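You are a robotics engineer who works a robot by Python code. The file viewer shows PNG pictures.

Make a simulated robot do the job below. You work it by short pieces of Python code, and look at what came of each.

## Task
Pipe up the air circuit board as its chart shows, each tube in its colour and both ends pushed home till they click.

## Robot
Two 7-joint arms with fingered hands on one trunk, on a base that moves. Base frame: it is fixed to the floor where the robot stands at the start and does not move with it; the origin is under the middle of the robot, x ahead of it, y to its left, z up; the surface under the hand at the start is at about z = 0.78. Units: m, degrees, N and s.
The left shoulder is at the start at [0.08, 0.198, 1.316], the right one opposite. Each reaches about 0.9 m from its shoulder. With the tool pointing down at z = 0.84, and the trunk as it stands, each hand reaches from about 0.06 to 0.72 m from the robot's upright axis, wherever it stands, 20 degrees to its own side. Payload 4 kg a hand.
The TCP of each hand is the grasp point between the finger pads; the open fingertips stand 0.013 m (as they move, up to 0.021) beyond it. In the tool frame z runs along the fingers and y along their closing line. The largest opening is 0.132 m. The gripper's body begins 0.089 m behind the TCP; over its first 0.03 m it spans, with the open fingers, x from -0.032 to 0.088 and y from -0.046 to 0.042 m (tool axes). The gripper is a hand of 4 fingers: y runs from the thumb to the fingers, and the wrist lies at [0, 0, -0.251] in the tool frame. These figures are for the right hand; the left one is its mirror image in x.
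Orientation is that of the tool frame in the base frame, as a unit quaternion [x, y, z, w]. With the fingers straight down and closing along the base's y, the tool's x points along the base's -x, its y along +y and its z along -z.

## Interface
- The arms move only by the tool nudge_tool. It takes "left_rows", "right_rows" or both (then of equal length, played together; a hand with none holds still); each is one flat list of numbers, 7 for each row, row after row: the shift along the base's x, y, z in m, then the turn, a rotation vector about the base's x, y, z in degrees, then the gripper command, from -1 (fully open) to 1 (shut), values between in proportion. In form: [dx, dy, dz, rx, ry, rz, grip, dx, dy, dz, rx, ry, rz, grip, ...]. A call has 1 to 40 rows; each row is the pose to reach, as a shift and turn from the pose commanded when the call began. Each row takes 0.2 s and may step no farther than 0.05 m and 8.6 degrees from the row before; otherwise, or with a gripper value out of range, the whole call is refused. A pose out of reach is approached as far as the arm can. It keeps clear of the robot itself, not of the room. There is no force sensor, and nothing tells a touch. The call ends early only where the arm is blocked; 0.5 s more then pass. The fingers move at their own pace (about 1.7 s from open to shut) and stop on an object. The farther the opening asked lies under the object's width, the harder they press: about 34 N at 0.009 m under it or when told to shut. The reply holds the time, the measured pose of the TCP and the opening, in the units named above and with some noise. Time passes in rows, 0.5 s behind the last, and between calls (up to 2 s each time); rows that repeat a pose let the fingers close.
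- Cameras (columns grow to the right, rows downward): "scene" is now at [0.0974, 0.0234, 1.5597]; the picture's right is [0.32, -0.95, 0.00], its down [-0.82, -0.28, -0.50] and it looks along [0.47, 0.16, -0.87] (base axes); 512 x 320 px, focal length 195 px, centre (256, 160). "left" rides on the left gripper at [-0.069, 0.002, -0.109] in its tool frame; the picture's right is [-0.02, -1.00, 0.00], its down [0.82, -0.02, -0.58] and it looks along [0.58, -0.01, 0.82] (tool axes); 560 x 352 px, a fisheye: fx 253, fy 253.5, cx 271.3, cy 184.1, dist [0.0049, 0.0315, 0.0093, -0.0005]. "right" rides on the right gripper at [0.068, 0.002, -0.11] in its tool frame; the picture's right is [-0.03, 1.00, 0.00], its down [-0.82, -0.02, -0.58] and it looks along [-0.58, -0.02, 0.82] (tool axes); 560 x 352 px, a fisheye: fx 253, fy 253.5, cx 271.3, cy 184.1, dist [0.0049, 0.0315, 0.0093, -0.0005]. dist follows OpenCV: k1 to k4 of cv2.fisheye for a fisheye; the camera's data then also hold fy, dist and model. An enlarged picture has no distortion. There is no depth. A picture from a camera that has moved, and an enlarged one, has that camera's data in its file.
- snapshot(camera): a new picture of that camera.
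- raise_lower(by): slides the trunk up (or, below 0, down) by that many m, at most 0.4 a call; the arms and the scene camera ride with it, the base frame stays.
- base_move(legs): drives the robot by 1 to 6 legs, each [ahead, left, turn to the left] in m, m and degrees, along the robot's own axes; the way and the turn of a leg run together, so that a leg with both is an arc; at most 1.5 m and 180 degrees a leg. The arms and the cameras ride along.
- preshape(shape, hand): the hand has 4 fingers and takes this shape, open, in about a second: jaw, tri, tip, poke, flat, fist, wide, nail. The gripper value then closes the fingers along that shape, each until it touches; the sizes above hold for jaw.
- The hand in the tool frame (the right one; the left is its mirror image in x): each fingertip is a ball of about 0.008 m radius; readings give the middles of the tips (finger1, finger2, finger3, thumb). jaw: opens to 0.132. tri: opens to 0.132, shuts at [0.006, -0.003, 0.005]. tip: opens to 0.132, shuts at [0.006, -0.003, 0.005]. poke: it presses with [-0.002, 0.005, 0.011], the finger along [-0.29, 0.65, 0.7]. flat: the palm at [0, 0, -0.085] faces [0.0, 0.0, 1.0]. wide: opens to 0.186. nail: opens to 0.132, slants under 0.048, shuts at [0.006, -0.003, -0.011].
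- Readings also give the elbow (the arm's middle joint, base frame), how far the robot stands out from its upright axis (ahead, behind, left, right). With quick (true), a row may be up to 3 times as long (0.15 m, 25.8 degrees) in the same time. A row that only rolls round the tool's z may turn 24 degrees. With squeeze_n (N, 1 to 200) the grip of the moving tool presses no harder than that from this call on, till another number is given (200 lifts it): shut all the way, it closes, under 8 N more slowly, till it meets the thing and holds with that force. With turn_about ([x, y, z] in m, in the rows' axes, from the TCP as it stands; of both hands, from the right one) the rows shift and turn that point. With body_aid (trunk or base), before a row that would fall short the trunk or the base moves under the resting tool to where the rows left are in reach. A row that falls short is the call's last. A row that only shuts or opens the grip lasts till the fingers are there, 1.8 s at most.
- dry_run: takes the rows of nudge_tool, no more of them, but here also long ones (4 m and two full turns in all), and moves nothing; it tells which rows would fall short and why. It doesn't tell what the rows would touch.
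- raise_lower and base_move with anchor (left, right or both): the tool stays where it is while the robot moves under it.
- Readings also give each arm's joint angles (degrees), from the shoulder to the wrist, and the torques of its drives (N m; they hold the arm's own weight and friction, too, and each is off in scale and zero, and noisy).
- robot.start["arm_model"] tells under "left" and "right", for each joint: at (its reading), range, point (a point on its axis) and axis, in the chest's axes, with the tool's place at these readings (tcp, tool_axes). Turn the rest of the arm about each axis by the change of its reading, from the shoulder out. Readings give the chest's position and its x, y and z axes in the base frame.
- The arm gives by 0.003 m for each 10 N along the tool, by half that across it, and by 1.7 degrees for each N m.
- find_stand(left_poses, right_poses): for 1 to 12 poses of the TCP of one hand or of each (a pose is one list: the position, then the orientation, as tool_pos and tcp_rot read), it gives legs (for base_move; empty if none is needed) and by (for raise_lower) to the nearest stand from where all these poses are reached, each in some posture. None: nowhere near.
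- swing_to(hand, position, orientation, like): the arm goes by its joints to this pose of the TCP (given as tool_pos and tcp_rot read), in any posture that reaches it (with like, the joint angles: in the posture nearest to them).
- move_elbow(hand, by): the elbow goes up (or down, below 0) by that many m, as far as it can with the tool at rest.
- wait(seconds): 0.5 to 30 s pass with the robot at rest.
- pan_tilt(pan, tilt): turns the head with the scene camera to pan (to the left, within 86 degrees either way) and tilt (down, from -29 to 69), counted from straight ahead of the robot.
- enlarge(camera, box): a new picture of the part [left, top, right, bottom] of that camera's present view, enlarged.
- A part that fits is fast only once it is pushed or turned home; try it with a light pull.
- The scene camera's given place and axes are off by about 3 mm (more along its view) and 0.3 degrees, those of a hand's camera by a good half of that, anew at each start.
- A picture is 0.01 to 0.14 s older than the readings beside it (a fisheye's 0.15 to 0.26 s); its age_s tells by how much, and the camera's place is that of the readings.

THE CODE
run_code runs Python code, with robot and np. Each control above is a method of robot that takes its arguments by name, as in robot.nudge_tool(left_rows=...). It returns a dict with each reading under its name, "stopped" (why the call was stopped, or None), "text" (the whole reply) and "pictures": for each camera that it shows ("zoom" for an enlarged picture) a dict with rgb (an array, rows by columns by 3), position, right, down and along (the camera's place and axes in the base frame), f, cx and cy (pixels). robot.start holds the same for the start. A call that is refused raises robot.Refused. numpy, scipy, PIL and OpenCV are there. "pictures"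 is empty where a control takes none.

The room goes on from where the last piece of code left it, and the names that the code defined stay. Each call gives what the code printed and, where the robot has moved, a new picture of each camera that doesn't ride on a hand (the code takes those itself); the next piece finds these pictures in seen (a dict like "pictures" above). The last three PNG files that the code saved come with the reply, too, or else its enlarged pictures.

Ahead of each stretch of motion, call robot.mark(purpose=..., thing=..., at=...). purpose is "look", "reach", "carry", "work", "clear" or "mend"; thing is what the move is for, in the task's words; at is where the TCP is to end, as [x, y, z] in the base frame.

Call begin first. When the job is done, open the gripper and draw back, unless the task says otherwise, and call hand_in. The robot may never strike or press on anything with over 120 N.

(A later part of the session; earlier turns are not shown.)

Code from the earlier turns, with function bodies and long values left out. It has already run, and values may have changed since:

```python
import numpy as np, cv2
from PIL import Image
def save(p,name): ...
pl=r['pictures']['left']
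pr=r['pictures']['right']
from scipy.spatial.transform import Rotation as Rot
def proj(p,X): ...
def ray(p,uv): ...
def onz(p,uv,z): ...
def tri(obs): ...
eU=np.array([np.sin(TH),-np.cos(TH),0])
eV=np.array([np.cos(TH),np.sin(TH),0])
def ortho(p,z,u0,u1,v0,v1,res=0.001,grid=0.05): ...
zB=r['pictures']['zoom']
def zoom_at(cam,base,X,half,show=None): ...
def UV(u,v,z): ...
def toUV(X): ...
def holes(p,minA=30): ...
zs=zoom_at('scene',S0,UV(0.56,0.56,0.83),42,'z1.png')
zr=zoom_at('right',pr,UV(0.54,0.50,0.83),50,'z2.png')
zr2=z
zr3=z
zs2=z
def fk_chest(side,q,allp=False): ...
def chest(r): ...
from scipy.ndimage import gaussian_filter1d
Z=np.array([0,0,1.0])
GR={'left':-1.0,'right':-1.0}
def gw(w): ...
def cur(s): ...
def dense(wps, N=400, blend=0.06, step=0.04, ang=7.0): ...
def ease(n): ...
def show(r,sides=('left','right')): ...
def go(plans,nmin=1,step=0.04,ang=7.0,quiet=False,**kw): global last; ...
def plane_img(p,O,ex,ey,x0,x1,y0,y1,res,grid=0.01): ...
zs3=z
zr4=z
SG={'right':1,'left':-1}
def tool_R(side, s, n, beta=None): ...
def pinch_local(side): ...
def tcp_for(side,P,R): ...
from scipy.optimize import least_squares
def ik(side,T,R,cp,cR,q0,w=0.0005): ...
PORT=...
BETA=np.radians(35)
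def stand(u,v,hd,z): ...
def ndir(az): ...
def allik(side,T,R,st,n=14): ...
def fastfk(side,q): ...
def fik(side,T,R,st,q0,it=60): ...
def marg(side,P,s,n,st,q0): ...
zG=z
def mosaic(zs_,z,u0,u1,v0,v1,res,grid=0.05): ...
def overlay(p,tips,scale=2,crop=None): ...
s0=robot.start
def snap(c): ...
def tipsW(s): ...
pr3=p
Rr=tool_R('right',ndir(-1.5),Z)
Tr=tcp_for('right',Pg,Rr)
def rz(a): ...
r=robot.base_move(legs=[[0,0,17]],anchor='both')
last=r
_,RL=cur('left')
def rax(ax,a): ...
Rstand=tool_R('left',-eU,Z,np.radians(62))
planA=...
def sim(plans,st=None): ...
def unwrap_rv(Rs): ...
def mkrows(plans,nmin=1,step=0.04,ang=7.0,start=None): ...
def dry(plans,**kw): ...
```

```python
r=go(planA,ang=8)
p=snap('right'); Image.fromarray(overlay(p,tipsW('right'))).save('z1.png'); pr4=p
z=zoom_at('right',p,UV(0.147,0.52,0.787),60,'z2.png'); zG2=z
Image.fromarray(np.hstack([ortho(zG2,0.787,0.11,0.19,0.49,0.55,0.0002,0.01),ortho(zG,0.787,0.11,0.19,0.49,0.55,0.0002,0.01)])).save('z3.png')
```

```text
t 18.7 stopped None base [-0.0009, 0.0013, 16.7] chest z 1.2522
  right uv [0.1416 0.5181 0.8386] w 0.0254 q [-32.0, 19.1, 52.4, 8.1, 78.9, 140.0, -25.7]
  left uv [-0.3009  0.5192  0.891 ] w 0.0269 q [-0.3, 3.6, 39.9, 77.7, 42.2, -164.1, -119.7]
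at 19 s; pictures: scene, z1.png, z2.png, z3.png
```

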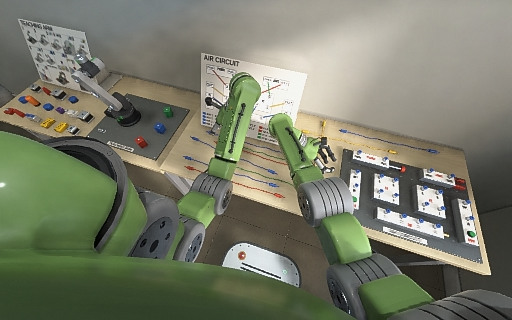

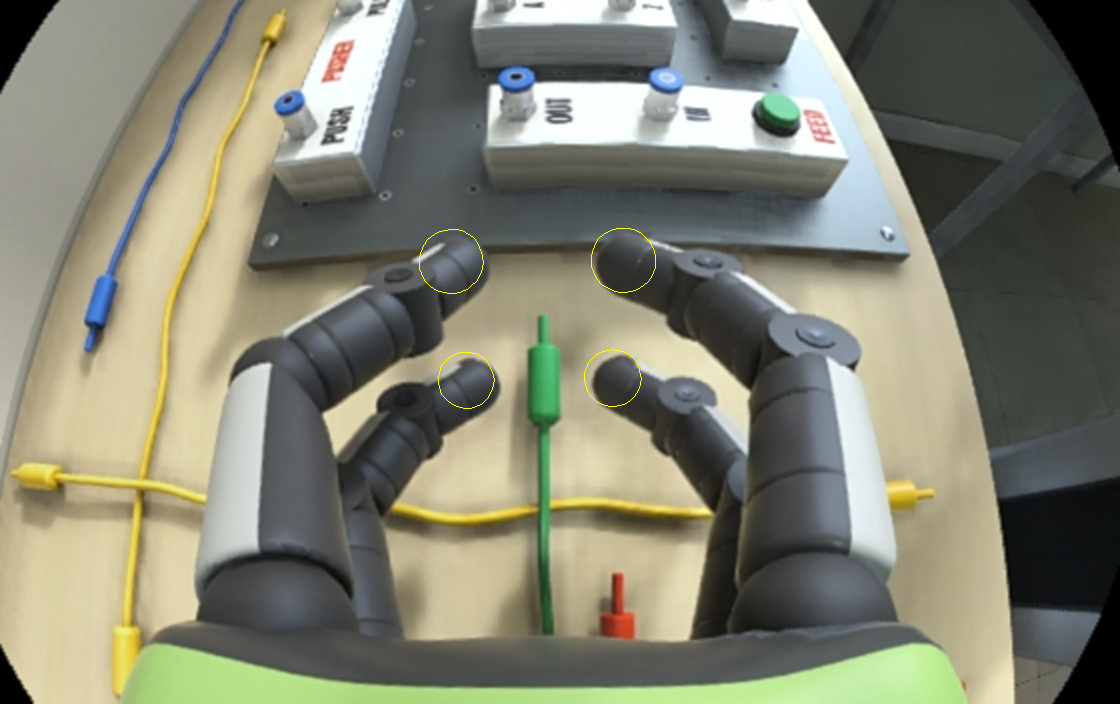

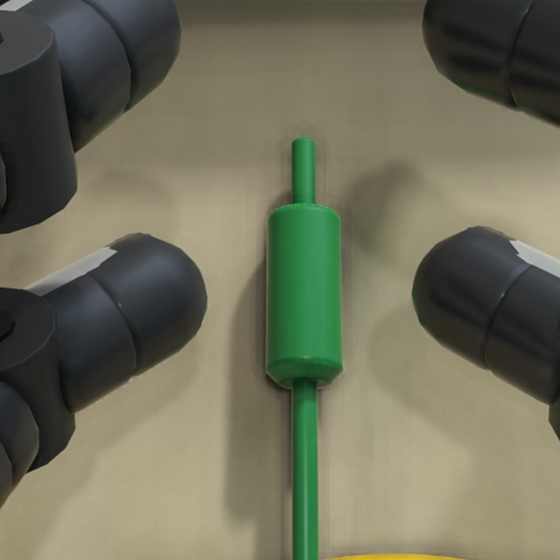

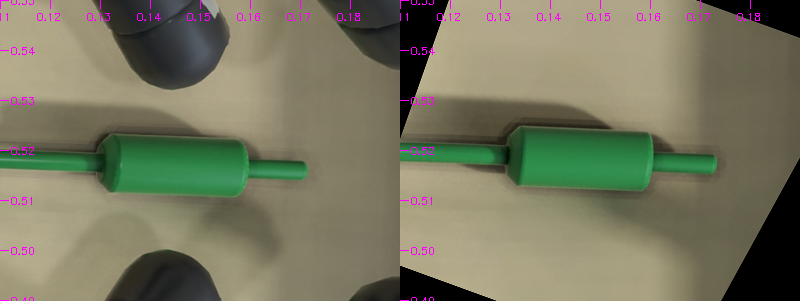

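```python
from scipy.ndimage import map_coordinates
LS,LB=0.013,0.028   # stub, sleeve lengths
PROF=[(0.0,0.0015),(0.0005,0.002),(LS,0.002),(LS,0.0052),(LS+0.0008,0.006),(LS+LB-0.003,0.006),(LS+LB,0.0035)]
def colscore(rgb,col):
    a=rgb.astype(np.float32); R,G,B=a[...,0],a[...,1],a[...,2]; S=R+G+B+45
    if col=='green': return (G-np.maximum(R,B*0.9))/S*3
    if col=='red': return (R-G-0.1*R)/S*2
    if col=='blue': return (B-R)/S*2-0.05
    if col=='yellow': return ((R+G)/2-B)/S*2.2-0.25
def basis(s):
    a=np.cross(s,Z if abs(s[2])<0.9 else eU); a/=np.linalg.norm(a); return a,np.cross(s,a)
def sil_samples(p,tip,s):
    # list of (t along axis back from tip, radius, angle, kind); returns 3D offsets in (t,vec)
    c=p['position']; mid=tip-s*0.02; w=c-mid; e1=w-(w@s)*s; D=np.linalg.norm(e1); e1/=D; e2=np.cross(s,e1)
    ax=(w@s)>0   # camera sees the front face
    out=[]
    for sg in (1,-1):
        for t in np.linspace(0.0015,LS-0.001,8): out.append((t,0.002,sg*np.arccos(0.002/D),0))
        for t in np.linspace(LS+0.0018,LS+LB-0.004,14): out.append((t,0.006,sg*np.arccos(0.006/D),1))
    back=np.pi if not ax else 0.0
    for a in np.radians([-45,-30,-15,0,15,30,45]): out.append((0.0002,0.0018,back+a,2))
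    for a in np.radians([-58,-50,-42,-34,34,42,50,58]): out.append((LS+0.0004,0.0057,back+a,3))
    return out,e1,e2
def sil_pts(p,tip,s,S,e1):
    e1=e1-(e1@s)*s; e1=e1/np.linalg.norm(e1); e2=np.cross(s,e1); S=np.array(S)
    rad=np.outer(np.cos(S[:,2]),e1)+np.outer(np.sin(S[:,2]),e2)
    X=tip-np.outer(S[:,0],s)+S[:,1:2]*rad
    tang=np.where(S[:,3:4]<2,s[None],np.cross(s,rad)); uv=proj(p,X); d=proj(p,X+1e-4*tang)-uv
    n=np.stack([d[:,1],-d[:,0]],1); n/=np.linalg.norm(n,axis=1)[:,None]
    o=proj(p,X+1e-4*np.where(S[:,3:4]<2,rad,s[None]))-uv; n*=np.sign((n*o).sum(1))[:,None]
    return X,uv,n
def occluded(p,X,caps):
    m=np.zeros(len(X),bool)
    for c,r in caps:
        d=X-p['position']; L=np.linalg.norm(d,axis=1); d=d/L[:,None]; t=d@(c-p['position'])
        m|=(np.linalg.norm(np.cross(d,c-p['position']),axis=1)<r)&(t<L+0.003)
    return m
def finger_caps(side,rr=0.0095):
    T,R=cur(side); caps=[]
    for t in last[side+'_fingertips']:
        t=np.array(t); sg=np.sign(t[1])
        for k in (0,0.5,1): caps.append((T+R.apply(t+k*np.array([0,sg*0.016,-0.010])),rr))
        for k in (0.33,0.66,1): caps.append((T+R.apply(t+np.array([0,sg*0.016,-0.010])+k*np.array([0,sg*0.018,-0.032])),0.011))
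    return caps
def find_edges(p,sc,uv,n,rng_):
    k=np.arange(-rng_,rng_+0.01,0.5); pts=uv[:,None]+k[None,:,None]*n[:,None]; tg=np.stack([-n[:,1],n[:,0]],1)
    v=sum(map_coordinates(sc,[(pts+o*tg[:,None])[...,1],(pts+o*tg[:,None])[...,0]],order=1,mode='nearest') for o in (-1,0,1))/3
    g=-gaussian_filter1d(v,2.2,axis=1,order=1); i=np.argmax(g[:,1:-1],1)+1; j=np.arange(len(uv))
    a,b,c=g[j,i-1],g[j,i],g[j,i+1]; off=k[i]+0.5*np.clip(0.5*(a-c)/np.minimum(a-2*b+c,-1e-9),-1,1)
    H,W=sc.shape; ok=(b>0.008)&(uv[:,0]>3)&(uv[:,0]<W-4)&(uv[:,1]>3)&(uv[:,1]<H-4)
    return off,ok
def fit_sleeve(ps,tip,s,col,caps=(),prior=None,rng0=0.004,iters=7,sp=0.003,sa=0.15):
    tip=np.array(tip,float); s=s/np.linalg.norm(s); tip0,s0=tip.copy(),s.copy()
    scs=[colscore(p['rgb'],col) for p in ps]; nb=len(ps); bias=np.zeros(nb)
    for it in range(iters):
        obs=[]
        for p,sc in zip(ps,scs):
            S,e1,e2=sil_samples(p,tip,s); X,uv,n=sil_pts(p,tip,s,S,e1); S=np.array(S)
            px=np.linalg.norm(proj(p,tip+0.001*e2)-proj(p,tip))*1000
            off,ok=find_edges(p,sc,uv,n,max(3.0,px*rng0*0.55**it))
            ok&=~occluded(p,X,caps)
            w=p['position']-tip; ca=(w@s)/np.linalg.norm(w)
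            if ca<0: ok&=~((S[:,3]==0)&(LS-S[:,0]<0.0057*(-ca)/np.sqrt(1-ca**2)+0.0008))
            obs.append((p,S[ok],e1,(uv+off[:,None]*n)[ok],n[ok],px))
        a,b=basis(s); mid=tip-s*0.028
        def pose(x):
            s2=s+x[3]*a+x[4]*b; s2/=np.linalg.norm(s2); return mid+x[:3]*0.001+s2*0.028,s2
        def f(x):
            t2,s2=pose(x); rr=[]
            for k,(p,S,e1,e,n,px) in enumerate(obs):
                if len(S): rr.append((((sil_pts(p,t2,s2,S,e1)[1]-e)*n).sum(1)+x[5+k])/0.5)
            rr.append(x[5:]/0.15)
            rr.append(prior(t2,s2) if prior else np.concatenate([((t2-0.028*s2)-(tip0-0.028*s0))/sp,(s2-s0)/sa]))
            return np.concatenate(rr)
        o=least_squares(f,np.concatenate([np.zeros(5),bias]),loss='soft_l1' if it<3 else 'cauchy',f_scale=1.5,x_scale=np.array([1,1,1,.03,.03]+[1]*nb)); tip,s=pose(o.x); bias=o.x[5:]
    info=dict(n=[len(ob[1]) for ob in obs],med=float(np.median(np.abs(o.fun))*0.5),bias=bias.round(2),obs=obs)
    return tip,s,info
def draw_sleeve(p,tip,s,e=None,size=400,half=0.035,extra=None):
    c=proj(p,tip-0.016*s); w=p['position']-tip; a=np.cross(w,s); a/=np.linalg.norm(a); px=np.linalg.norm(proj(p,tip+0.001*a)-proj(p,tip))*1000
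    k=size/(2*half*px); M=np.array([[k,0,size/2-k*c[0]],[0,k,size/2-k*c[1]]])
    im=cv2.warpAffine(p['rgb'].astype(np.uint8),M,(size,size),flags=cv2.INTER_CUBIC)
    S,e1,_=sil_samples(p,tip,s); X,uv,n=sil_pts(p,tip,s,S,e1); tf=lambda u:(u-c)*k+size/2
    for u in tf(uv): cv2.circle(im,(int(round(u[0])),int(round(u[1]))),1,(255,0,255),-1)
    if e is not None:
        for u in tf(e): cv2.circle(im,(int(round(u[0])),int(round(u[1]))),1,(0,255,255),-1)
    if extra is not None:
        for u in tf(proj(p,np.array(extra))): cv2.circle(im,(int(round(u[0])),int(round(u[1]))),1,(255,255,0),-1)
    return im
for ps in ([zG2],[zG],[zG2,zG]):
    tip,s,info=fit_sleeve(ps,UV(0.172,0.517,0.786),ndir(-2),'green')
    print(toUV(tip).round(4),toUV(s).round(3),toUV(tip-0.028*s).round(4),info['n'],info['med'],info['bias'])
    if len(ps)==1 and ps[0] is zG2: a=draw_sleeve(zG2,tip,s,info['obs'][0][3],600)
Image.fromarray(np.hstack([a,draw_sleeve(zG,tip,s,info['obs'][1][3],600)])).save('z1.png')
```

```text
[0.18   0.5157 0.7719] [ 0.986 -0.036 -0.16 ] [0.1523 0.5167 0.7764] [47] 0.1799521102468391 [-0.02]
[0.174  0.5175 0.7847] [ 0.987 -0.067  0.146] [0.1464 0.5194 0.7806] [57] 0.10572268816132147 [-0.89]
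[0.1727 0.5159 0.7936] [ 0.994 -0.031 -0.103] [0.1449 0.5168 0.7965] [26, 49] 0.1089815252006443 [-1.72 -1.39]
at 19 s; pictures: z1.png
```

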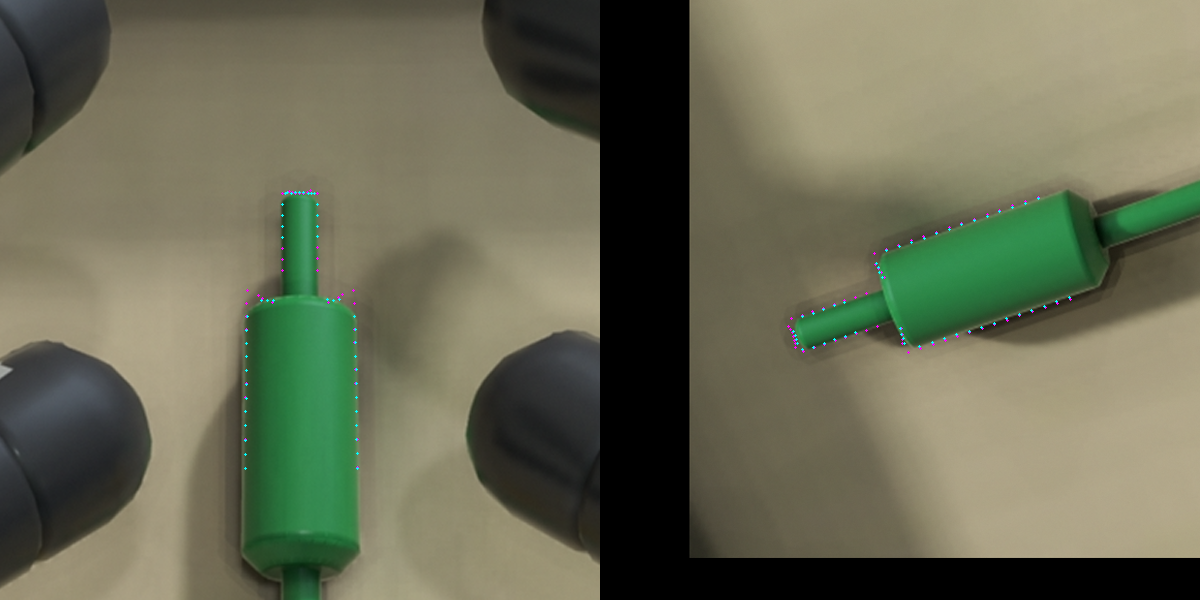

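```python
def port_center(p,X,win=0.005):
    # refine the centre of the dark bore/grey ring inside the blue collar near the projection of X
    best=None; uv=proj(p,X); px=np.linalg.norm(proj(p,X+0.001*p['right'])-uv)*1000
    for h in holes(p,4):
        d=np.linalg.norm(h[0]-uv)
        if d<win*px and 0.004*px<max(h[1])<0.009*px and (best is None or d<best[0]): best=(d,h[0])
    return None if best is None else best[1]
PZ=0.831
def PW(k): return UV(*PORT[k],PZ)
OBS=[]  # (cam, posekey, picture, name, uv)
def collect(cam,key,p,names=None):
    got=[]
    for k in (names or PORT):
        uv=proj(p,PW(k)); H,W=p['rgb'].shape[:2]
        if 8<uv[0]<W-8 and 8<uv[1]<H-8:
            c=port_center(p,PW(k))
            if c is not None: OBS.append((cam,key,p,k,c)); got.append(k)
    return got
for z in (zr,zr2,zr3,zB): print(collect('right','a',z))
print(collect('right','b',zr4))
for k in ('FOUT','FIN','PUSH'):
    z=zoom_at('right',pr4,PW(k),35); print(k,collect('right','d',z))
for z in (zs,zs2): print(collect('scene','s0',z))
print(collect('scene','s1',zs3))
S2=snap('scene')
for u in (0.3,0.45,0.58):
    for v in (0.44,0.57): print(collect('scene','s2',zoom_at('scene',S2,UV(u,v,PZ),42)))
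for o in OBS:
    if o[3] in ('FIN','FOUT','PUSH','V1A'): print(o[:2],o[3],toUV(onz(o[2],o[4],PZ)).round(4))
```

```text
['V1P', 'V2A', 'V2B', 'GOUT', 'OPEN', 'SHUT']
['AIR3', 'FIN', 'V1Z', 'V1P']
['FOUT', 'V1Z', 'V1P', 'V1A', 'V1B', 'PULL']
['FIN', 'FOUT']
['FIN', 'FOUT']
FOUT ['FOUT']
FIN ['FIN']
PUSH ['PUSH']
['V2P', 'V2Z', 'V2A', 'V2B', 'GIN', 'GOUT', 'OPEN', 'SHUT']
['AIR3', 'AIR4', 'V2P', 'V2Z', 'GIN', 'GOUT']
['AIR2', 'AIR3', 'AIR4', 'V1Z', 'V1P', 'V1A', 'V1B', 'V2P', 'V2Z', 'V2A', 'V2B', 'GIN', 'GOUT', 'PULL', 'OPEN']
['AIR1', 'AIR2', 'FIN', 'FOUT', 'V1Z', 'V1P', 'V1A', 'V1B']
['FIN', 'FOUT', 'V1A', 'V1B', 'PULL', 'PUSH']
['AIR1', 'AIR2', 'AIR3', 'AIR4', 'V1Z', 'V1P', 'V2P', 'V2Z', 'V2A', 'V2B']
['V1Z', 'V1P', 'V1A', 'V1B', 'V2A', 'V2B', 'PULL', 'OPEN', 'SHUT']
['AIR3', 'AIR4', 'V2P', 'V2Z', 'GIN', 'GOUT']
['V2P', 'V2Z', 'V2A', 'V2B', 'GOUT', 'OPEN', 'SHUT']
('right', 'a') FIN [0.2514 0.4661 0.831 ]
('right', 'a') FOUT [0.2527 0.5245 0.831 ]
('right', 'a') V1A [0.3402 0.5324 0.831 ]
('right', 'a') FIN [0.2513 0.4663 0.831 ]
('right', 'a') FOUT [0.2527 0.5245 0.831 ]
('right', 'b') FIN [0.253  0.4657 0.831 ]
('right', 'b') FOUT [0.2546 0.5241 0.831 ]
('right', 'd') FOUT [0.2535 0.5221 0.831 ]
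('right', 'd') FIN [0.2519 0.4636 0.831 ]
('right', 'd') PUSH [0.258  0.6178 0.831 ]
('scene', 's1') V1A [0.3424 0.5355 0.831 ]
('scene', 's2') FIN [0.253  0.4696 0.831 ]
('scene', 's2') FOUT [0.2546 0.5279 0.831 ]
('scene', 's2') V1A [0.3425 0.5359 0.831 ]
('scene', 's2') FIN [0.2531 0.4696 0.831 ]
('scene', 's2') FOUT [0.2547 0.5279 0.831 ]
('scene', 's2') V1A [0.3426 0.5359 0.831 ]
('scene', 's2') PUSH [0.2592 0.6235 0.831 ]
('scene', 's2') V1A [0.3424 0.5359 0.831 ]
at 19 s; pictures: 081_zoom.png, 082_zoom.png, 083_zoom.png
```

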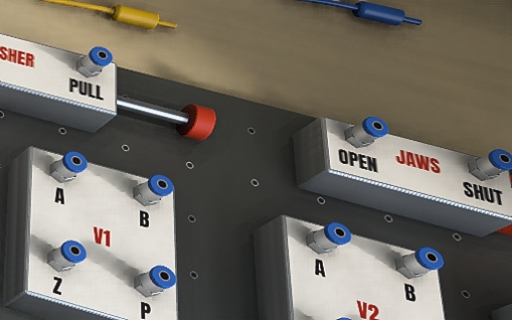

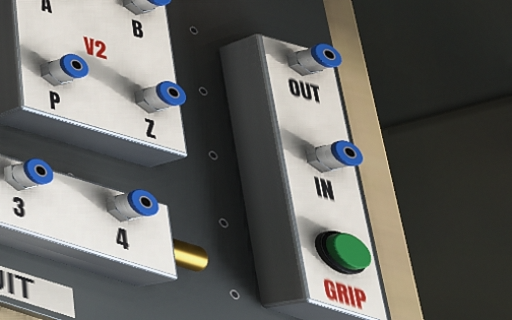

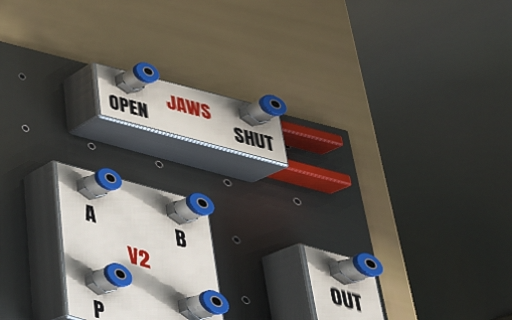

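```python
CAL={c:np.zeros(6) for c in ('scene','left','right')}  # shift (m) and turn (rad) in the camera's axes
def corr(p,c,d=None):
    d=CAL[c] if d is None else d
    B=np.stack([p['right'],p['down'],p['along']],1); U_,_,Vt=np.linalg.svd(B); B=U_@Vt
    B2=B@Rot.from_rotvec(d[3:]).as_matrix(); q=dict(p); q['position']=p['position']+B@d[:3]; q['right'],q['down'],q['along']=B2.T; return q
def bundle(verbose=True):
    global PZ
    names=list(PORT); keys=sorted({(o[0],o[1]) for o in OBS}); cams=['scene','left','right']
    groups={}
    for o in OBS: groups.setdefault(id(o[2]),[o[0],keys.index((o[0],o[1])),o[2],[],[]]); g=groups[id(o[2])]; g[3].append(names.index(o[3])); g[4].append(o[4])
    n=len(names); P0=np.array([PORT[k] for k in names])
    sig={'scene':np.array([.003,.003,.005,.005,.005,.005]),'left':np.array([.0015]*3+[.003]*3),'right':np.array([.0015]*3+[.003]*3)}
    sp=np.array([.0004]*3+[.0008]*3)
    def f(x):
        cal={c:x[6*i:6*i+6]*sig[c] for i,c in enumerate(cams)}; P=P0+x[18:18+2*n].reshape(n,2)*0.001; z=PZ+x[18+2*n]*0.001; dp=x[19+2*n:].reshape(-1,6)
        X=P[:,:1]*eU+P[:,1:]*eV+Z*z; rr=[x[:18],x[18:19+2*n]/10,dp.ravel()]
        for c,k,p,idx,uv in groups.values():
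            q=corr(p,c,cal[c]+dp[k]*sp); rr.append(((proj(q,X[idx])-np.array(uv))/0.6).ravel())
        return np.concatenate(rr)
    o=least_squares(f,np.zeros(19+2*n+6*len(keys)),loss='soft_l1',max_nfev=15); x=o.x
    for i,c in enumerate(cams): CAL[c]=x[6*i:6*i+6]*sig[c]
    for i,k in enumerate(names): PORT[k]=tuple(P0[i]+x[18+2*i:20+2*i]*0.001)
    PZ+=x[18+2*n]*0.001
    if verbose:
        for c in cams: print(c,(CAL[c][:3]*1000).round(2),np.degrees(CAL[c][3:]).round(3))
        print('PZ',PZ,'rms px',np.sqrt(np.mean((o.fun[len(x):]*0.6)**2))); print({k:(v[:3]*0.4).round(1).tolist() for k,v in zip(keys,x[19+2*n:].reshape(-1,6))})
bundle()
print({k:np.round(v,4).tolist() for k,v in PORT.items()})
for nm,o in (('tip',[(corr(zG2,'right'),(303,139.5)),(corr(zG,'right'),proj(zG,UV(0.1731,0.5173,0.787)))]),):
    X,res=tri(o); print(toUV(X),res)
q=corr(zG2,'right'); im=np.ascontiguousarray(q['rgb'].astype(np.uint8)); Image.fromarray(overlay(q,tipsW('right'),2)).save('z1.png')
```

```text
scene [ 1.48  2.1  -0.77] [-0.071 -0.152 -0.044]
left [-0. -0.  0.] [-0.  0.  0.]
right [-0.83 -1.21  0.71] [-0.066 -0.055 -0.178]
PZ 0.8313987571147903 rms px 0.2282968501944103
{('right', 'a'): [-0.1, 0.0, -0.2], ('right', 'b'): [0.5, -0.1, 0.3], ('right', 'd'): [-0.5, -0.0, -0.0], ('scene', 's0'): [0.0, -0.1, -0.0], ('scene', 's1'): [0.1, -0.0, -0.0], ('scene', 's2'): [-0.0, 0.1, 0.0]}
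{'AIR1': [0.36, 0.3991], 'AIR2': [0.4121, 0.3979], 'AIR3': [0.4642, 0.3966], 'AIR4': [0.5164, 0.3954], 'FIN': [0.2525, 0.4656], 'FOUT': [0.2538, 0.5237], 'V1Z': [0.3397, 0.4697], 'V1P': [0.3898, 0.4686], 'V1A': [0.3412, 0.5318], 'V1B': [0.3912, 0.5307], 'V2P': [0.49, 0.4662], 'V2Z': [0.5402, 0.4651], 'V2A': [0.4915, 0.5284], 'V2B': [0.5417, 0.5272], 'GIN': [0.6273, 0.457], 'GOUT': [0.6288, 0.5152], 'PULL': [0.3582, 0.6166], 'PUSH': [0.258, 0.619], 'OPEN': [0.5226, 0.6129], 'SHUT': [0.5948, 0.6112]}
[0.17576813 0.51728249 0.77975648] [0.00049677 0.00049677]
at 19 s; pictures: z1.png
```

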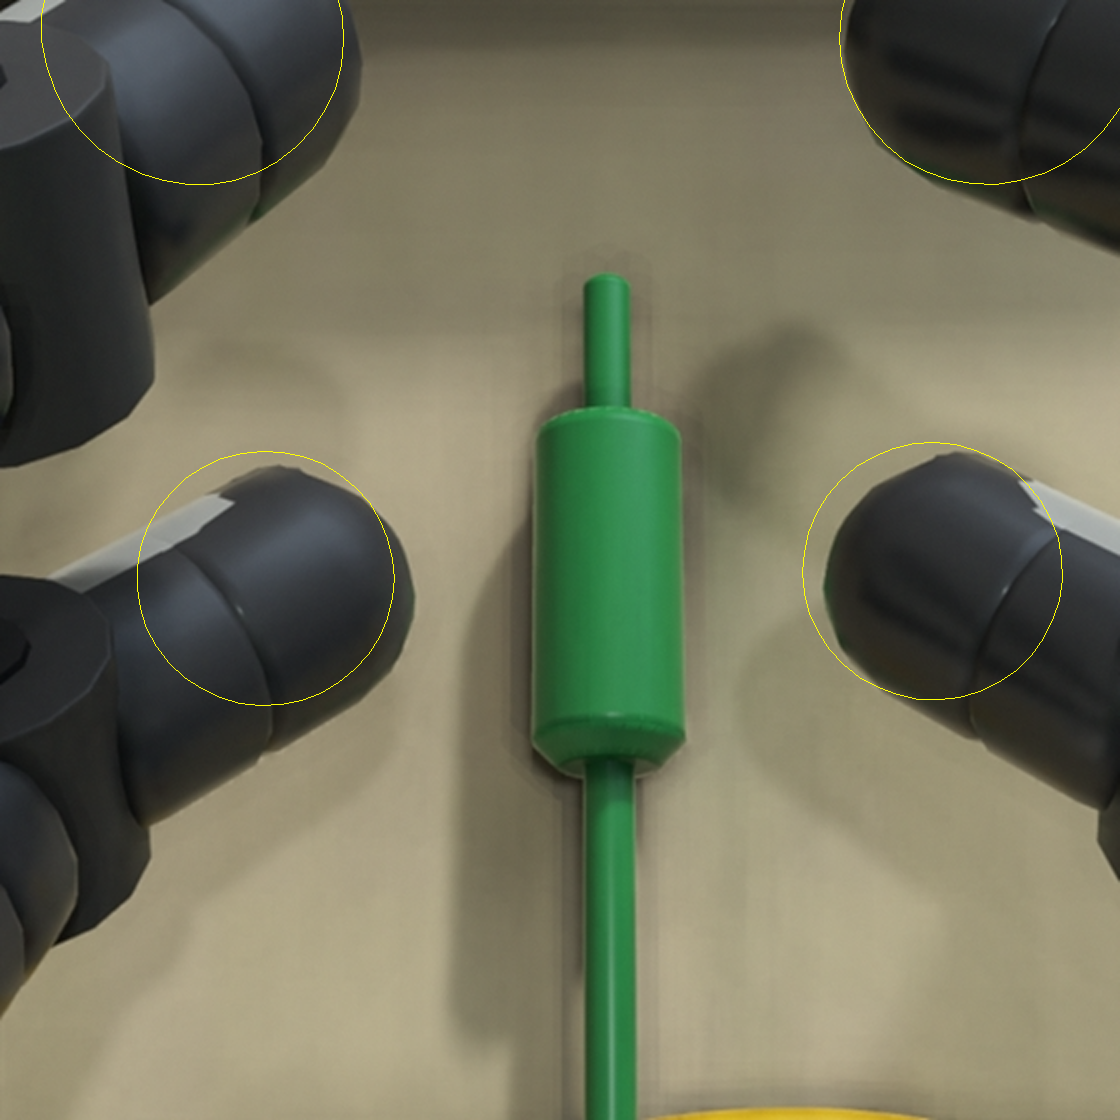

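```python
def sil_samples(p,tip,s):
    c=p['position']; mid=tip-s*0.02; w=c-mid; e1=w-(w@s)*s; D=np.linalg.norm(e1); e1/=D; e2=np.cross(s,e1)
    out=[]
    for sg in (1,-1):
        for t in np.linspace(0.0015,LS-0.001,8): out.append((t,RS,sg*np.arccos(RS/D),0))
        for t in np.linspace(LS+0.0018,LS+LB-0.004,14): out.append((t,RB,sg*np.arccos(RB/D),1))
    b=np.pi if ((c-tip)@s)>0 else 0.0
    for a in np.radians([-40,-27,-13,0,13,27,40]): out.append((0.0001,RS-0.0003,b+a,2))
    b=np.pi if ((c-tip)@s+LS)>0 else 0.0
    for a in np.radians([-52,-46,-40,-34,34,40,46,52]): out.append((LS+0.0002,RB-0.0006,b+a,3))
    return out,e1,e2
RS,RB=0.002,0.006
for p_,nm in ((pr,'a'),(pr3,'c'),(pr4,'d')): pass
T,R=cur('right'); print('cam in tool now',R.inv().apply(pr4['position']-T).round(4))
pl2=snap('left'); T,R=cur('left'); print('left cam in tool',R.inv().apply(pl2['position']-T).round(4))
zb=corr(zoom_at('right',pr4,UV(0.19,0.746,0.786),25),'right'); zc=corr(zoom_at('scene',S2,UV(0.19,0.746,0.786),42),'scene')
ims=[]
for zz_ in (0.783,0.787):
    ims.append(np.hstack([ortho(q,zz_,0.16,0.23,0.725,0.765,0.0002,0.01) for q in (zb,zc,corr(pr,'right'))]))
Image.fromarray(np.vstack(ims)).save('z1.png')
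def flat_prior(z): return lambda t,s: np.array([((t-0.028*s)[2]-z)/0.00005,s[2]/0.002])
for zz_ in (0.783,0.787):
    for q in (zb,zc):
        tip,s,info=fit_sleeve([q],UV(0.173,0.7465,zz_),-eU,'blue',prior=flat_prior(zz_)); print(zz_,toUV(tip).round(4),toUV(s).round(3),info['n'],info['med'],info['bias'])
Image.fromarray(plane_img(corr(zG2,'right'),UV(0.155,0.517,0.785),ndir(-2),ndir(88),-0.03,0.025,-0.012,0.012,0.00005,0.002)).save('z2.png')
```

```text
cam in tool now [ 0.0665  0.0032 -0.1095]
left cam in tool [-0.0671  0.0026 -0.1108]
0.783 [0.1735 0.7493 0.7814] [-0.995  0.082 -0.059] [59] 0.19740639675059646 [-0.53]
0.783 [0.1744 0.7485 0.783 ] [-1.    -0.001 -0.   ] [59] 0.2553165308458037 [-0.32]
0.787 [0.171  0.7427 0.7863] [-0.999  0.037 -0.025] [59] 0.15597793298021756 [-1.22]
0.787 [0.1732 0.7449 0.787 ] [-1.    -0.001 -0.   ] [59] 0.2808495691666226 [-0.36]
at 19 s; pictures: z1.png, z2.png
```

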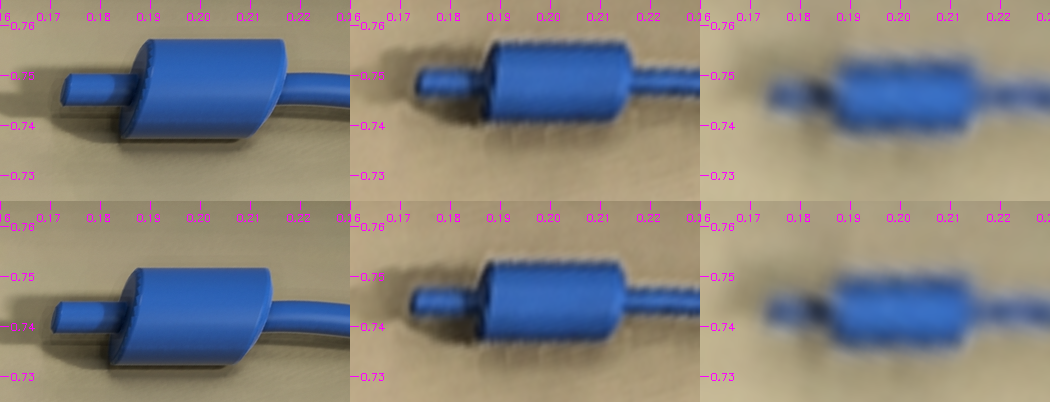

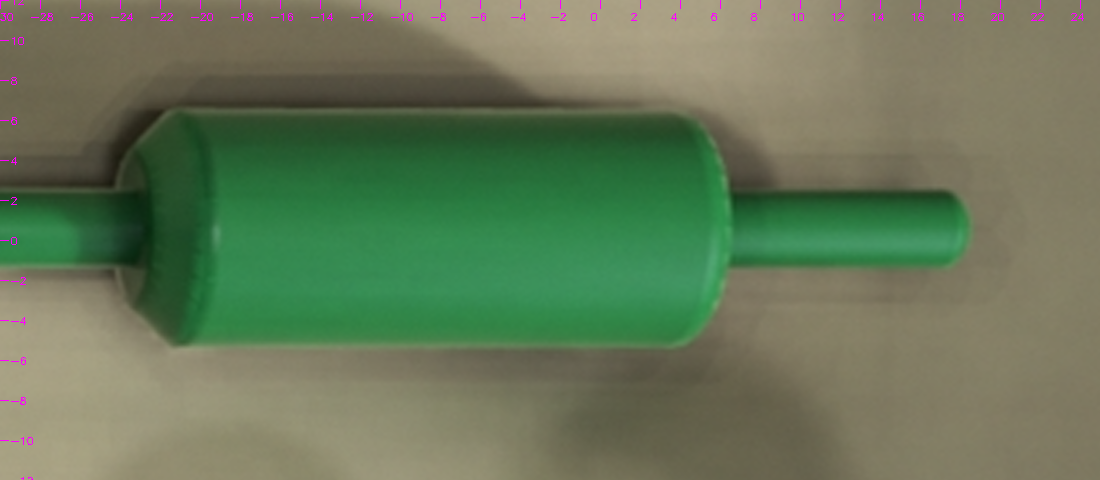

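```python
LS=0.0135
LOG={'right':[(np.array(s0['right_tool_pos']),Rot.from_quat(s0['right_tcp_rot']),pr),(*cur('right'),pr4)],
     'left':[(np.array(s0['left_tool_pos']),Rot.from_quat(s0['left_tcp_rot']),pl),(*cur('left'),pl2)]}
CL={}; CR={}; BIAS={}
def camB(p): return Rot.from_matrix(np.stack([p['right'],p['down'],p['along']],1))
def handeye(v=True):
    for s,nom in (('right',[0.068,0.002,-0.110]),('left',[-0.069,0.002,-0.109])):
        A=[];b=[]
        for T,R,p in LOG[s]: A.append(np.hstack([R.as_matrix(),np.eye(3)])); b.append(p['position']-T)
        A.append(np.hstack([np.eye(3),np.zeros((3,3))])*0.7); b.append(np.array(nom)*0.7)
        A=np.vstack(A); b=np.concatenate(b); x=np.linalg.lstsq(A,b,rcond=None)[0]; CL[s]=x[:3]; BIAS[s]=x[3:]
        Rs=Rot.from_quat([(R.inv()*camB(p)).as_quat() for T,R,p in LOG[s]]); CR[s]=Rs.mean()
        if v: print(s,x.round(4),'res mm',(np.std(A@x-b)*1000).round(2),'rot dev',np.degrees((Rs*CR[s].inv()).magnitude()).max().round(2))
handeye()
def cur(s): return np.array(last[s+'_tool_pos'])+BIAS[s],Rot.from_quat(last[s+'_tcp_rot'])
def rawcur(s): return np.array(last[s+'_tool_pos']),Rot.from_quat(last[s+'_tcp_rot'])
def toolpose(s,p): R=camB(p)*CR[s].inv(); return p['position']-R.apply(CL[s]),R
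def pinch(s):
    T,R=cur(s); t=np.array(last[s+'_fingertips']); i=np.where(t[:,0]*SG[s]<0)[0]; return T+R.apply(t[i].mean(0))
print(toUV(pinch('right')))
Pg=UV(0.1440,0.5181,0.7868); Rr=tool_R('right',ndir(-2),Z); Tr=tcp_for('right',Pg,Rr)
robot.mark(purpose='reach',thing='green tube, right end',at=list(Tr.round(3)))
r=go({'right':[(Tr+Z*0.008,Rr,gw(.024)),(Tr,Rr,gw(.024))]},nmin=5)
print('pinch',toUV(pinch('right')).round(4),'err',toUV(cur('right')[0]-Tr).round(4),r['right_fingertips'],r['right_joint torques'])
p=snap('right'); LOG['right'].append((*rawcur('right'),p)); print(toUV(toolpose('right',p)[0]-Tr).round(4))
z=corr(zoom_at('right',p,Pg,60),'right'); Image.fromarray(overlay(z,tipsW('right'),2)).save('z1.png')
```

```text
right [ 0.068   0.0021 -0.11   -0.0014  0.0002 -0.0013] res mm 0.14 rot dev 0.06
left [-0.0685  0.0028 -0.1093  0.0007 -0.0015  0.0004] res mm 0.3 rot dev 0.1
[0.13488709 0.51724049 0.81961341]
t 20.1 stopped None base [-0.0009, 0.0012, 16.7] chest z 1.2498
  right uv [0.1507 0.5187 0.8072] w 0.0242 q [-31.0, 21.1, 43.4, 12.9, 81.4, 136.4, -21.9]
pinch [0.1438 0.5172 0.7886] err [-0.0002 -0.0004  0.0015] [[0.0187, 0.02, 0.0045], [-0.0179, 0.0206, 0.0048], [-0.0176, -0.0196, 0.0046], [0.0178, -0.0201, 0.0058]] [-0.2, 13.09, 9.52, 5.12, 0.91, 0.12, -0.12]
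[ 0.0018 -0.0001  0.0026]
at 20 s; pictures: scene, z1.png
```

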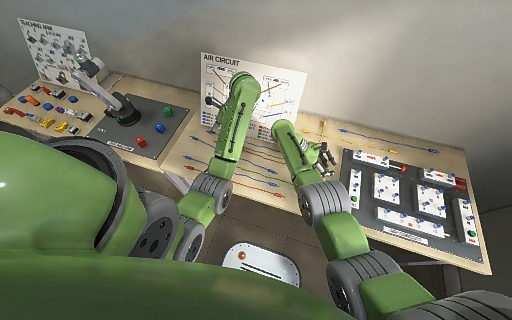

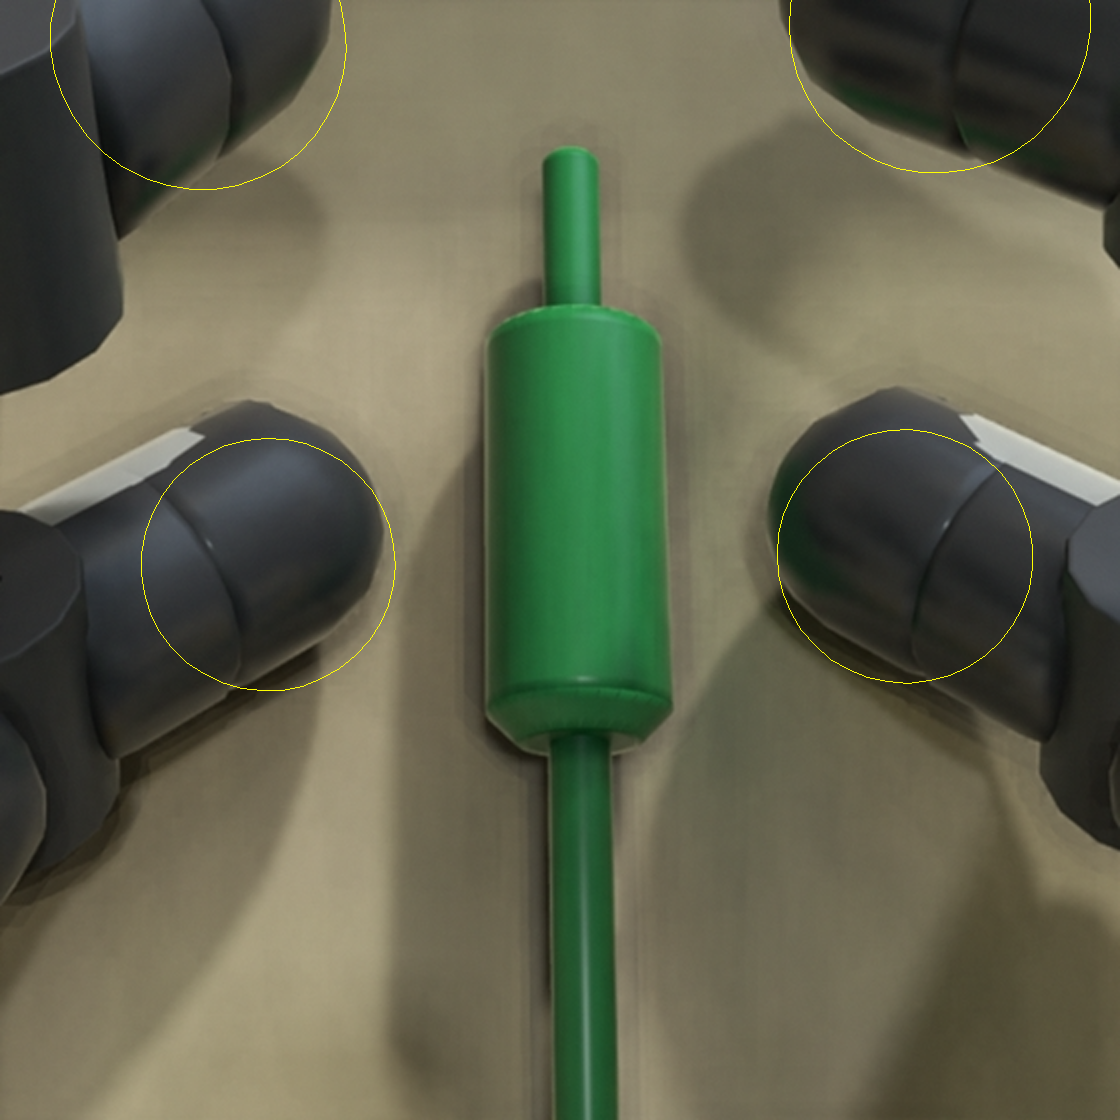

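```python
def flat_prior(z): return lambda t,s: np.array([((t-0.028*s)[2]-z)/0.00001,s[2]/0.0003])*1.0
def fit_flat(q,tip,s,col,z=0.7862,caps=()):
    t,s,info=fit_sleeve([q],tip,s,col,caps=caps,prior=lambda t,s: np.repeat(np.array([((t-0.028*s)[2]-z)/0.0002,s[2]/0.004]),40))
    return t,s,info
for q in (corr(zG2,'right'),z,corr(zG,'right')):
    tip,s,info=fit_flat(q,UV(0.172,0.517,0.7862),ndir(-2),'green'); print(toUV(tip).round(4),toUV(s).round(3),info['n'],round(info['med'],2),info['bias'])
p2=snap('right'); print(p['position'],p2['position'],p['along'],p2['along'],p['age_s'],p2['age_s'])
T,R=cur('right'); T2,R2=toolpose('right',p2); print(np.degrees((R2*R.inv()).as_rotvec()),np.degrees((R2*Rr.inv()).as_rotvec()),toUV(T2-T))
```

```text
[0.1726 0.5169 0.7862] [ 0.999 -0.037 -0.   ] [55] 0.02 [-1.17]
[0.1739 0.5167 0.7862] [ 0.999 -0.035 -0.   ] [55] 0.03 [-1.22]
[0.1743 0.5165 0.7862] [ 0.999 -0.042 -0.   ] [57] 0.01 [-1.08]
[0.5227 0.0689 0.9256] [0.5227 0.0689 0.9256] [ 0.1112 -0.3233 -0.9397] [ 0.1112 -0.3233 -0.9397] 0.189 0.189
[ 0.04619365 -0.06763471  0.03016634] [-0.20977426 -0.05381729  0.00410464] [0.00202112 0.00033532 0.00109087]
at 20 s; pictures: none, as the robot has not moved
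```

```python
def rel(side,steps,**kw):
    # steps: list of (shift, grip) or (shift, rotvec_deg, grip), from the commanded pose
    global last
    rows=[]
    for st in steps:
        rows+=list(map(float,st[0]))+(list(map(float,st[1])) if len(st)==3 else [0,0,0])+[float(st[-1])]
    r=robot.nudge_tool(**{side+'_rows':rows},**kw); last=r; GR[side]=steps[-1][-1]; return r
O=np.zeros(3)
r=rel('right',[(O,gw(0.004))]); show(r,['right']); print(r['right_fingertips'],r['right_joint torques'])
p=snap('right'); z=corr(zoom_at('right',p,Pg,60),'right'); save(z,'z1.png')
T,R=cur('right'); T2,R2=toolpose('right',p); print(toUV(T-Tr).round(4),toUV(T2-Tr).round(4))
```

```text
t 21.4 stopped None base [-0.001, 0.0013, 16.7] chest z 1.2496
  right uv [0.1504 0.5185 0.808 ] w 0.0049 q [-31.0, 21.4, 43.4, 12.6, 81.5, 136.7, -22.4]
[[0.0174, 0.0098, 0.005], [-0.0179, 0.0179, 0.0063], [-0.0181, -0.0103, 0.0041], [0.0183, -0.0104, 0.0055]] [1.08, 12.64, 9.31, 4.43, 0.59, -0.56, 0.1]
[-0.0005 -0.0006  0.0023] [-0.0002  0.0007  0.0022]
at 21 s; pictures: scene, z1.png
```

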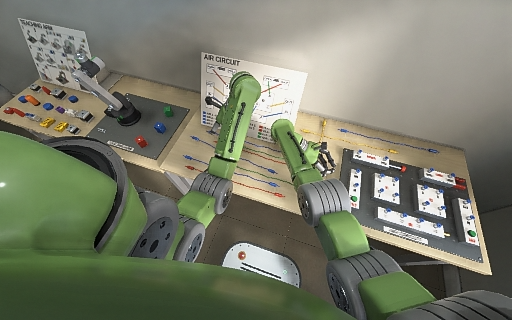

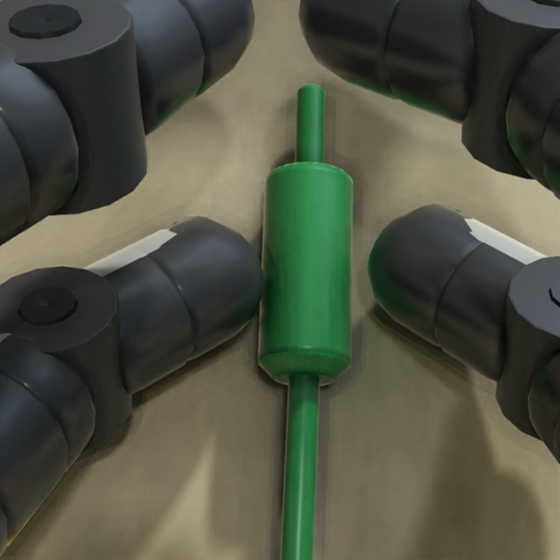

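```python
p=snap('right'); z=corr(zoom_at('right',p,Pg,60),'right'); save(z,'z1.png'); print(p['age_s'])
T2,R2=toolpose('right',p); print(toUV(T2-Tr).round(4))
```

```text
0.196
[-0.0002  0.0007  0.0022]
at 21 s; pictures: z1.png
```

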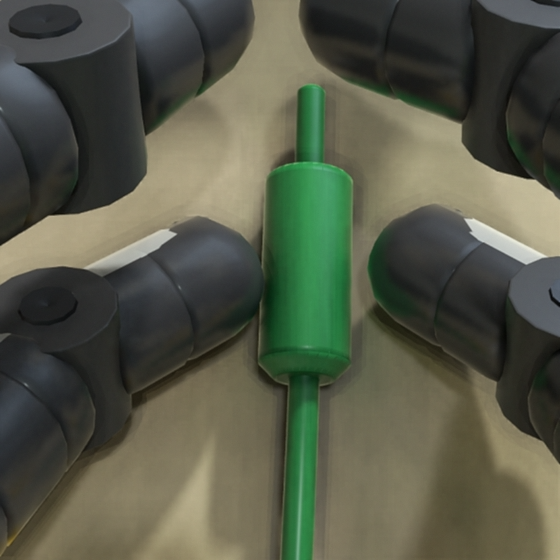

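```python
r=rel('right',[(Z*0.002,gw(0.004)),(Z*0.002,gw(0.004)),(Z*0.002,gw(0.004))]); show(r,['right']); print(r['right_fingertips'],r['right_joint torques'])
p=snap('right'); z=corr(zoom_at('right',p,Pg,60),'right'); save(z,'z1.png')
T,R=cur('right'); T2,R2=toolpose('right',p); print(toUV(T-Tr).round(4),toUV(T2-Tr).round(4))
```

```text
t 22.5 stopped None base [-0.0009, 0.0013, 16.7] chest z 1.2483
  right uv [0.1497 0.518  0.8082] w 0.0041 q [-31.1, 20.6, 44.2, 12.9, 81.4, 136.8, -22.3]
[[0.0174, 0.0098, 0.005], [-0.0177, 0.0099, 0.0054], [-0.0181, -0.0118, 0.0066], [0.0183, -0.0104, 0.0055]] [0.73, 12.78, 10.56, 4.93, -0.27, -0.41, -0.09]
[-0.0012 -0.0011  0.0025] [ 0.0007 -0.0013  0.0026]
at 22 s; pictures: scene, z1.png
```

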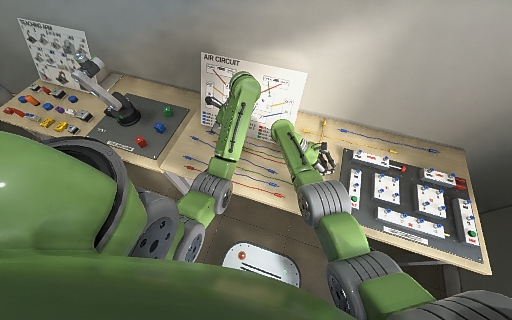

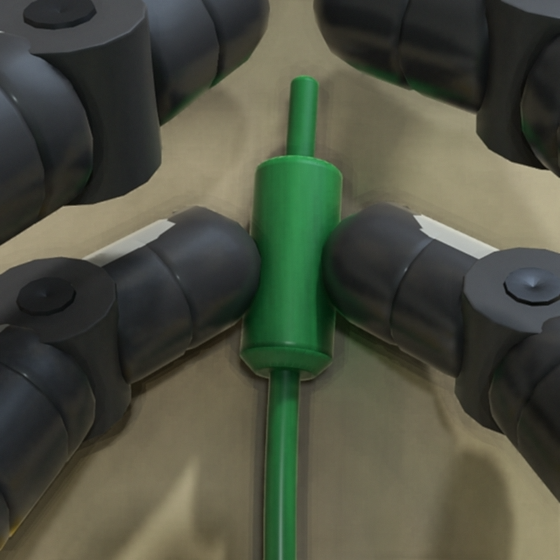

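```python
def cam2tool(s,p,X):  # world point (from corrected picture) -> tool frame, through the camera's own pose
    T,R=toolpose(s,p); return R.inv().apply(X-T)
def caps_from(s,p,rr=0.009):
    T,R=toolpose(s,p); caps=[]
    for t in last[s+'_fingertips']:
        t=np.array(t); sg=np.sign(t[1])
        for k in (0,0.5,1): caps.append((T+R.apply(t+k*np.array([0,sg*0.016,-0.010])),rr))
        for k in (0.33,0.66,1): caps.append((T+R.apply(t+np.array([0,sg*0.016,-0.010])+k*np.array([0,sg*0.018,-0.032])),0.011))
    return caps
def nominal_inhand(s,d=0.014,h=0.003):
    b=BETA; sl=np.array([SG[s]*np.sin(b),0,np.cos(b)]); nl=np.array([SG[s]*np.cos(b),0,-np.sin(b)])
    return pinch_local(s)+sl*(d+LS)-nl*h,sl,nl
def describe(s,tl,sl):
    _,s0_,n0=nominal_inhand(s); y=np.array([0,1.0,0]); w=tl-pinch_local(s); d=w@sl; off=w-d*sl
    return 'd=%.1f below=%.1f y=%.1f pitch=%.1f yaw=%.1f'%((d-LS)*1000,-(off@n0)*1000,off[1]*1000,np.degrees(np.arcsin(sl@n0)),np.degrees(np.arcsin(sl[1])))
def own_view(s,col,tl=None,sl=None,half=50,save_as=None):
    if tl is None: tl,sl,_=nominal_inhand(s)
    p=snap(s); T,R=toolpose(s,p); tip=T+R.apply(tl); sv=R.apply(sl)
    z=corr(zoom_at(s,p,tip-0.015*sv,half),s)
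    tip,sv,info=fit_sleeve([z],tip,sv,col,caps=caps_from(s,p),rng0=0.003)
    im=draw_sleeve(z,tip,sv,info['obs'][0][3],500)
    if save_as: Image.fromarray(im).save(save_as)
    tl,sl=R.inv().apply(tip-T),R.inv().apply(sv); print(s,describe(s,tl,sl),info['n'],round(info['med'],2),info['bias'])
    return tl,sl,im
tl,sl,a=own_view('right','green')
robot.mark(purpose='carry',thing='green tube, right end',at=list((Tr+Z*0.03).round(3)))
r=rel('right',[(Z*0.004,gw(0.004)),(Z*0.012,gw(0.004)),(Z*0.022,gw(0.004)),(Z*0.03,gw(0.004))]); show(r,['right']); print(r['right_fingertips'])
tl,sl,b=own_view('right','green')
Image.fromarray(np.hstack([a,b])).save('z1.png')
S=snap('scene'); z=zoom_at('scene',S,UV(0.13,0.52,0.80),42,'z2.png')
```

```text
right d=17.5 below=9.1 y=-1.3 pitch=2.0 yaw=4.4 [37] 0.16 [-0.71]
t 23.8 stopped None base [-0.0009, 0.0013, 16.7] chest z 1.2494
  right uv [0.1502 0.5197 0.8355] w 0.004 q [-31.1, 17.4, 51.4, 13.0, 76.5, 142.1, -29.3]
[[0.0174, 0.0098, 0.005], [-0.0188, 0.0106, 0.0053], [-0.0181, -0.0118, 0.0066], [0.0183, -0.0104, 0.0055]]
right d=17.4 below=10.6 y=-1.7 pitch=3.7 yaw=8.2 [37] 0.2 [-0.39]
at 24 s; pictures: scene, z1.png, z2.png
```

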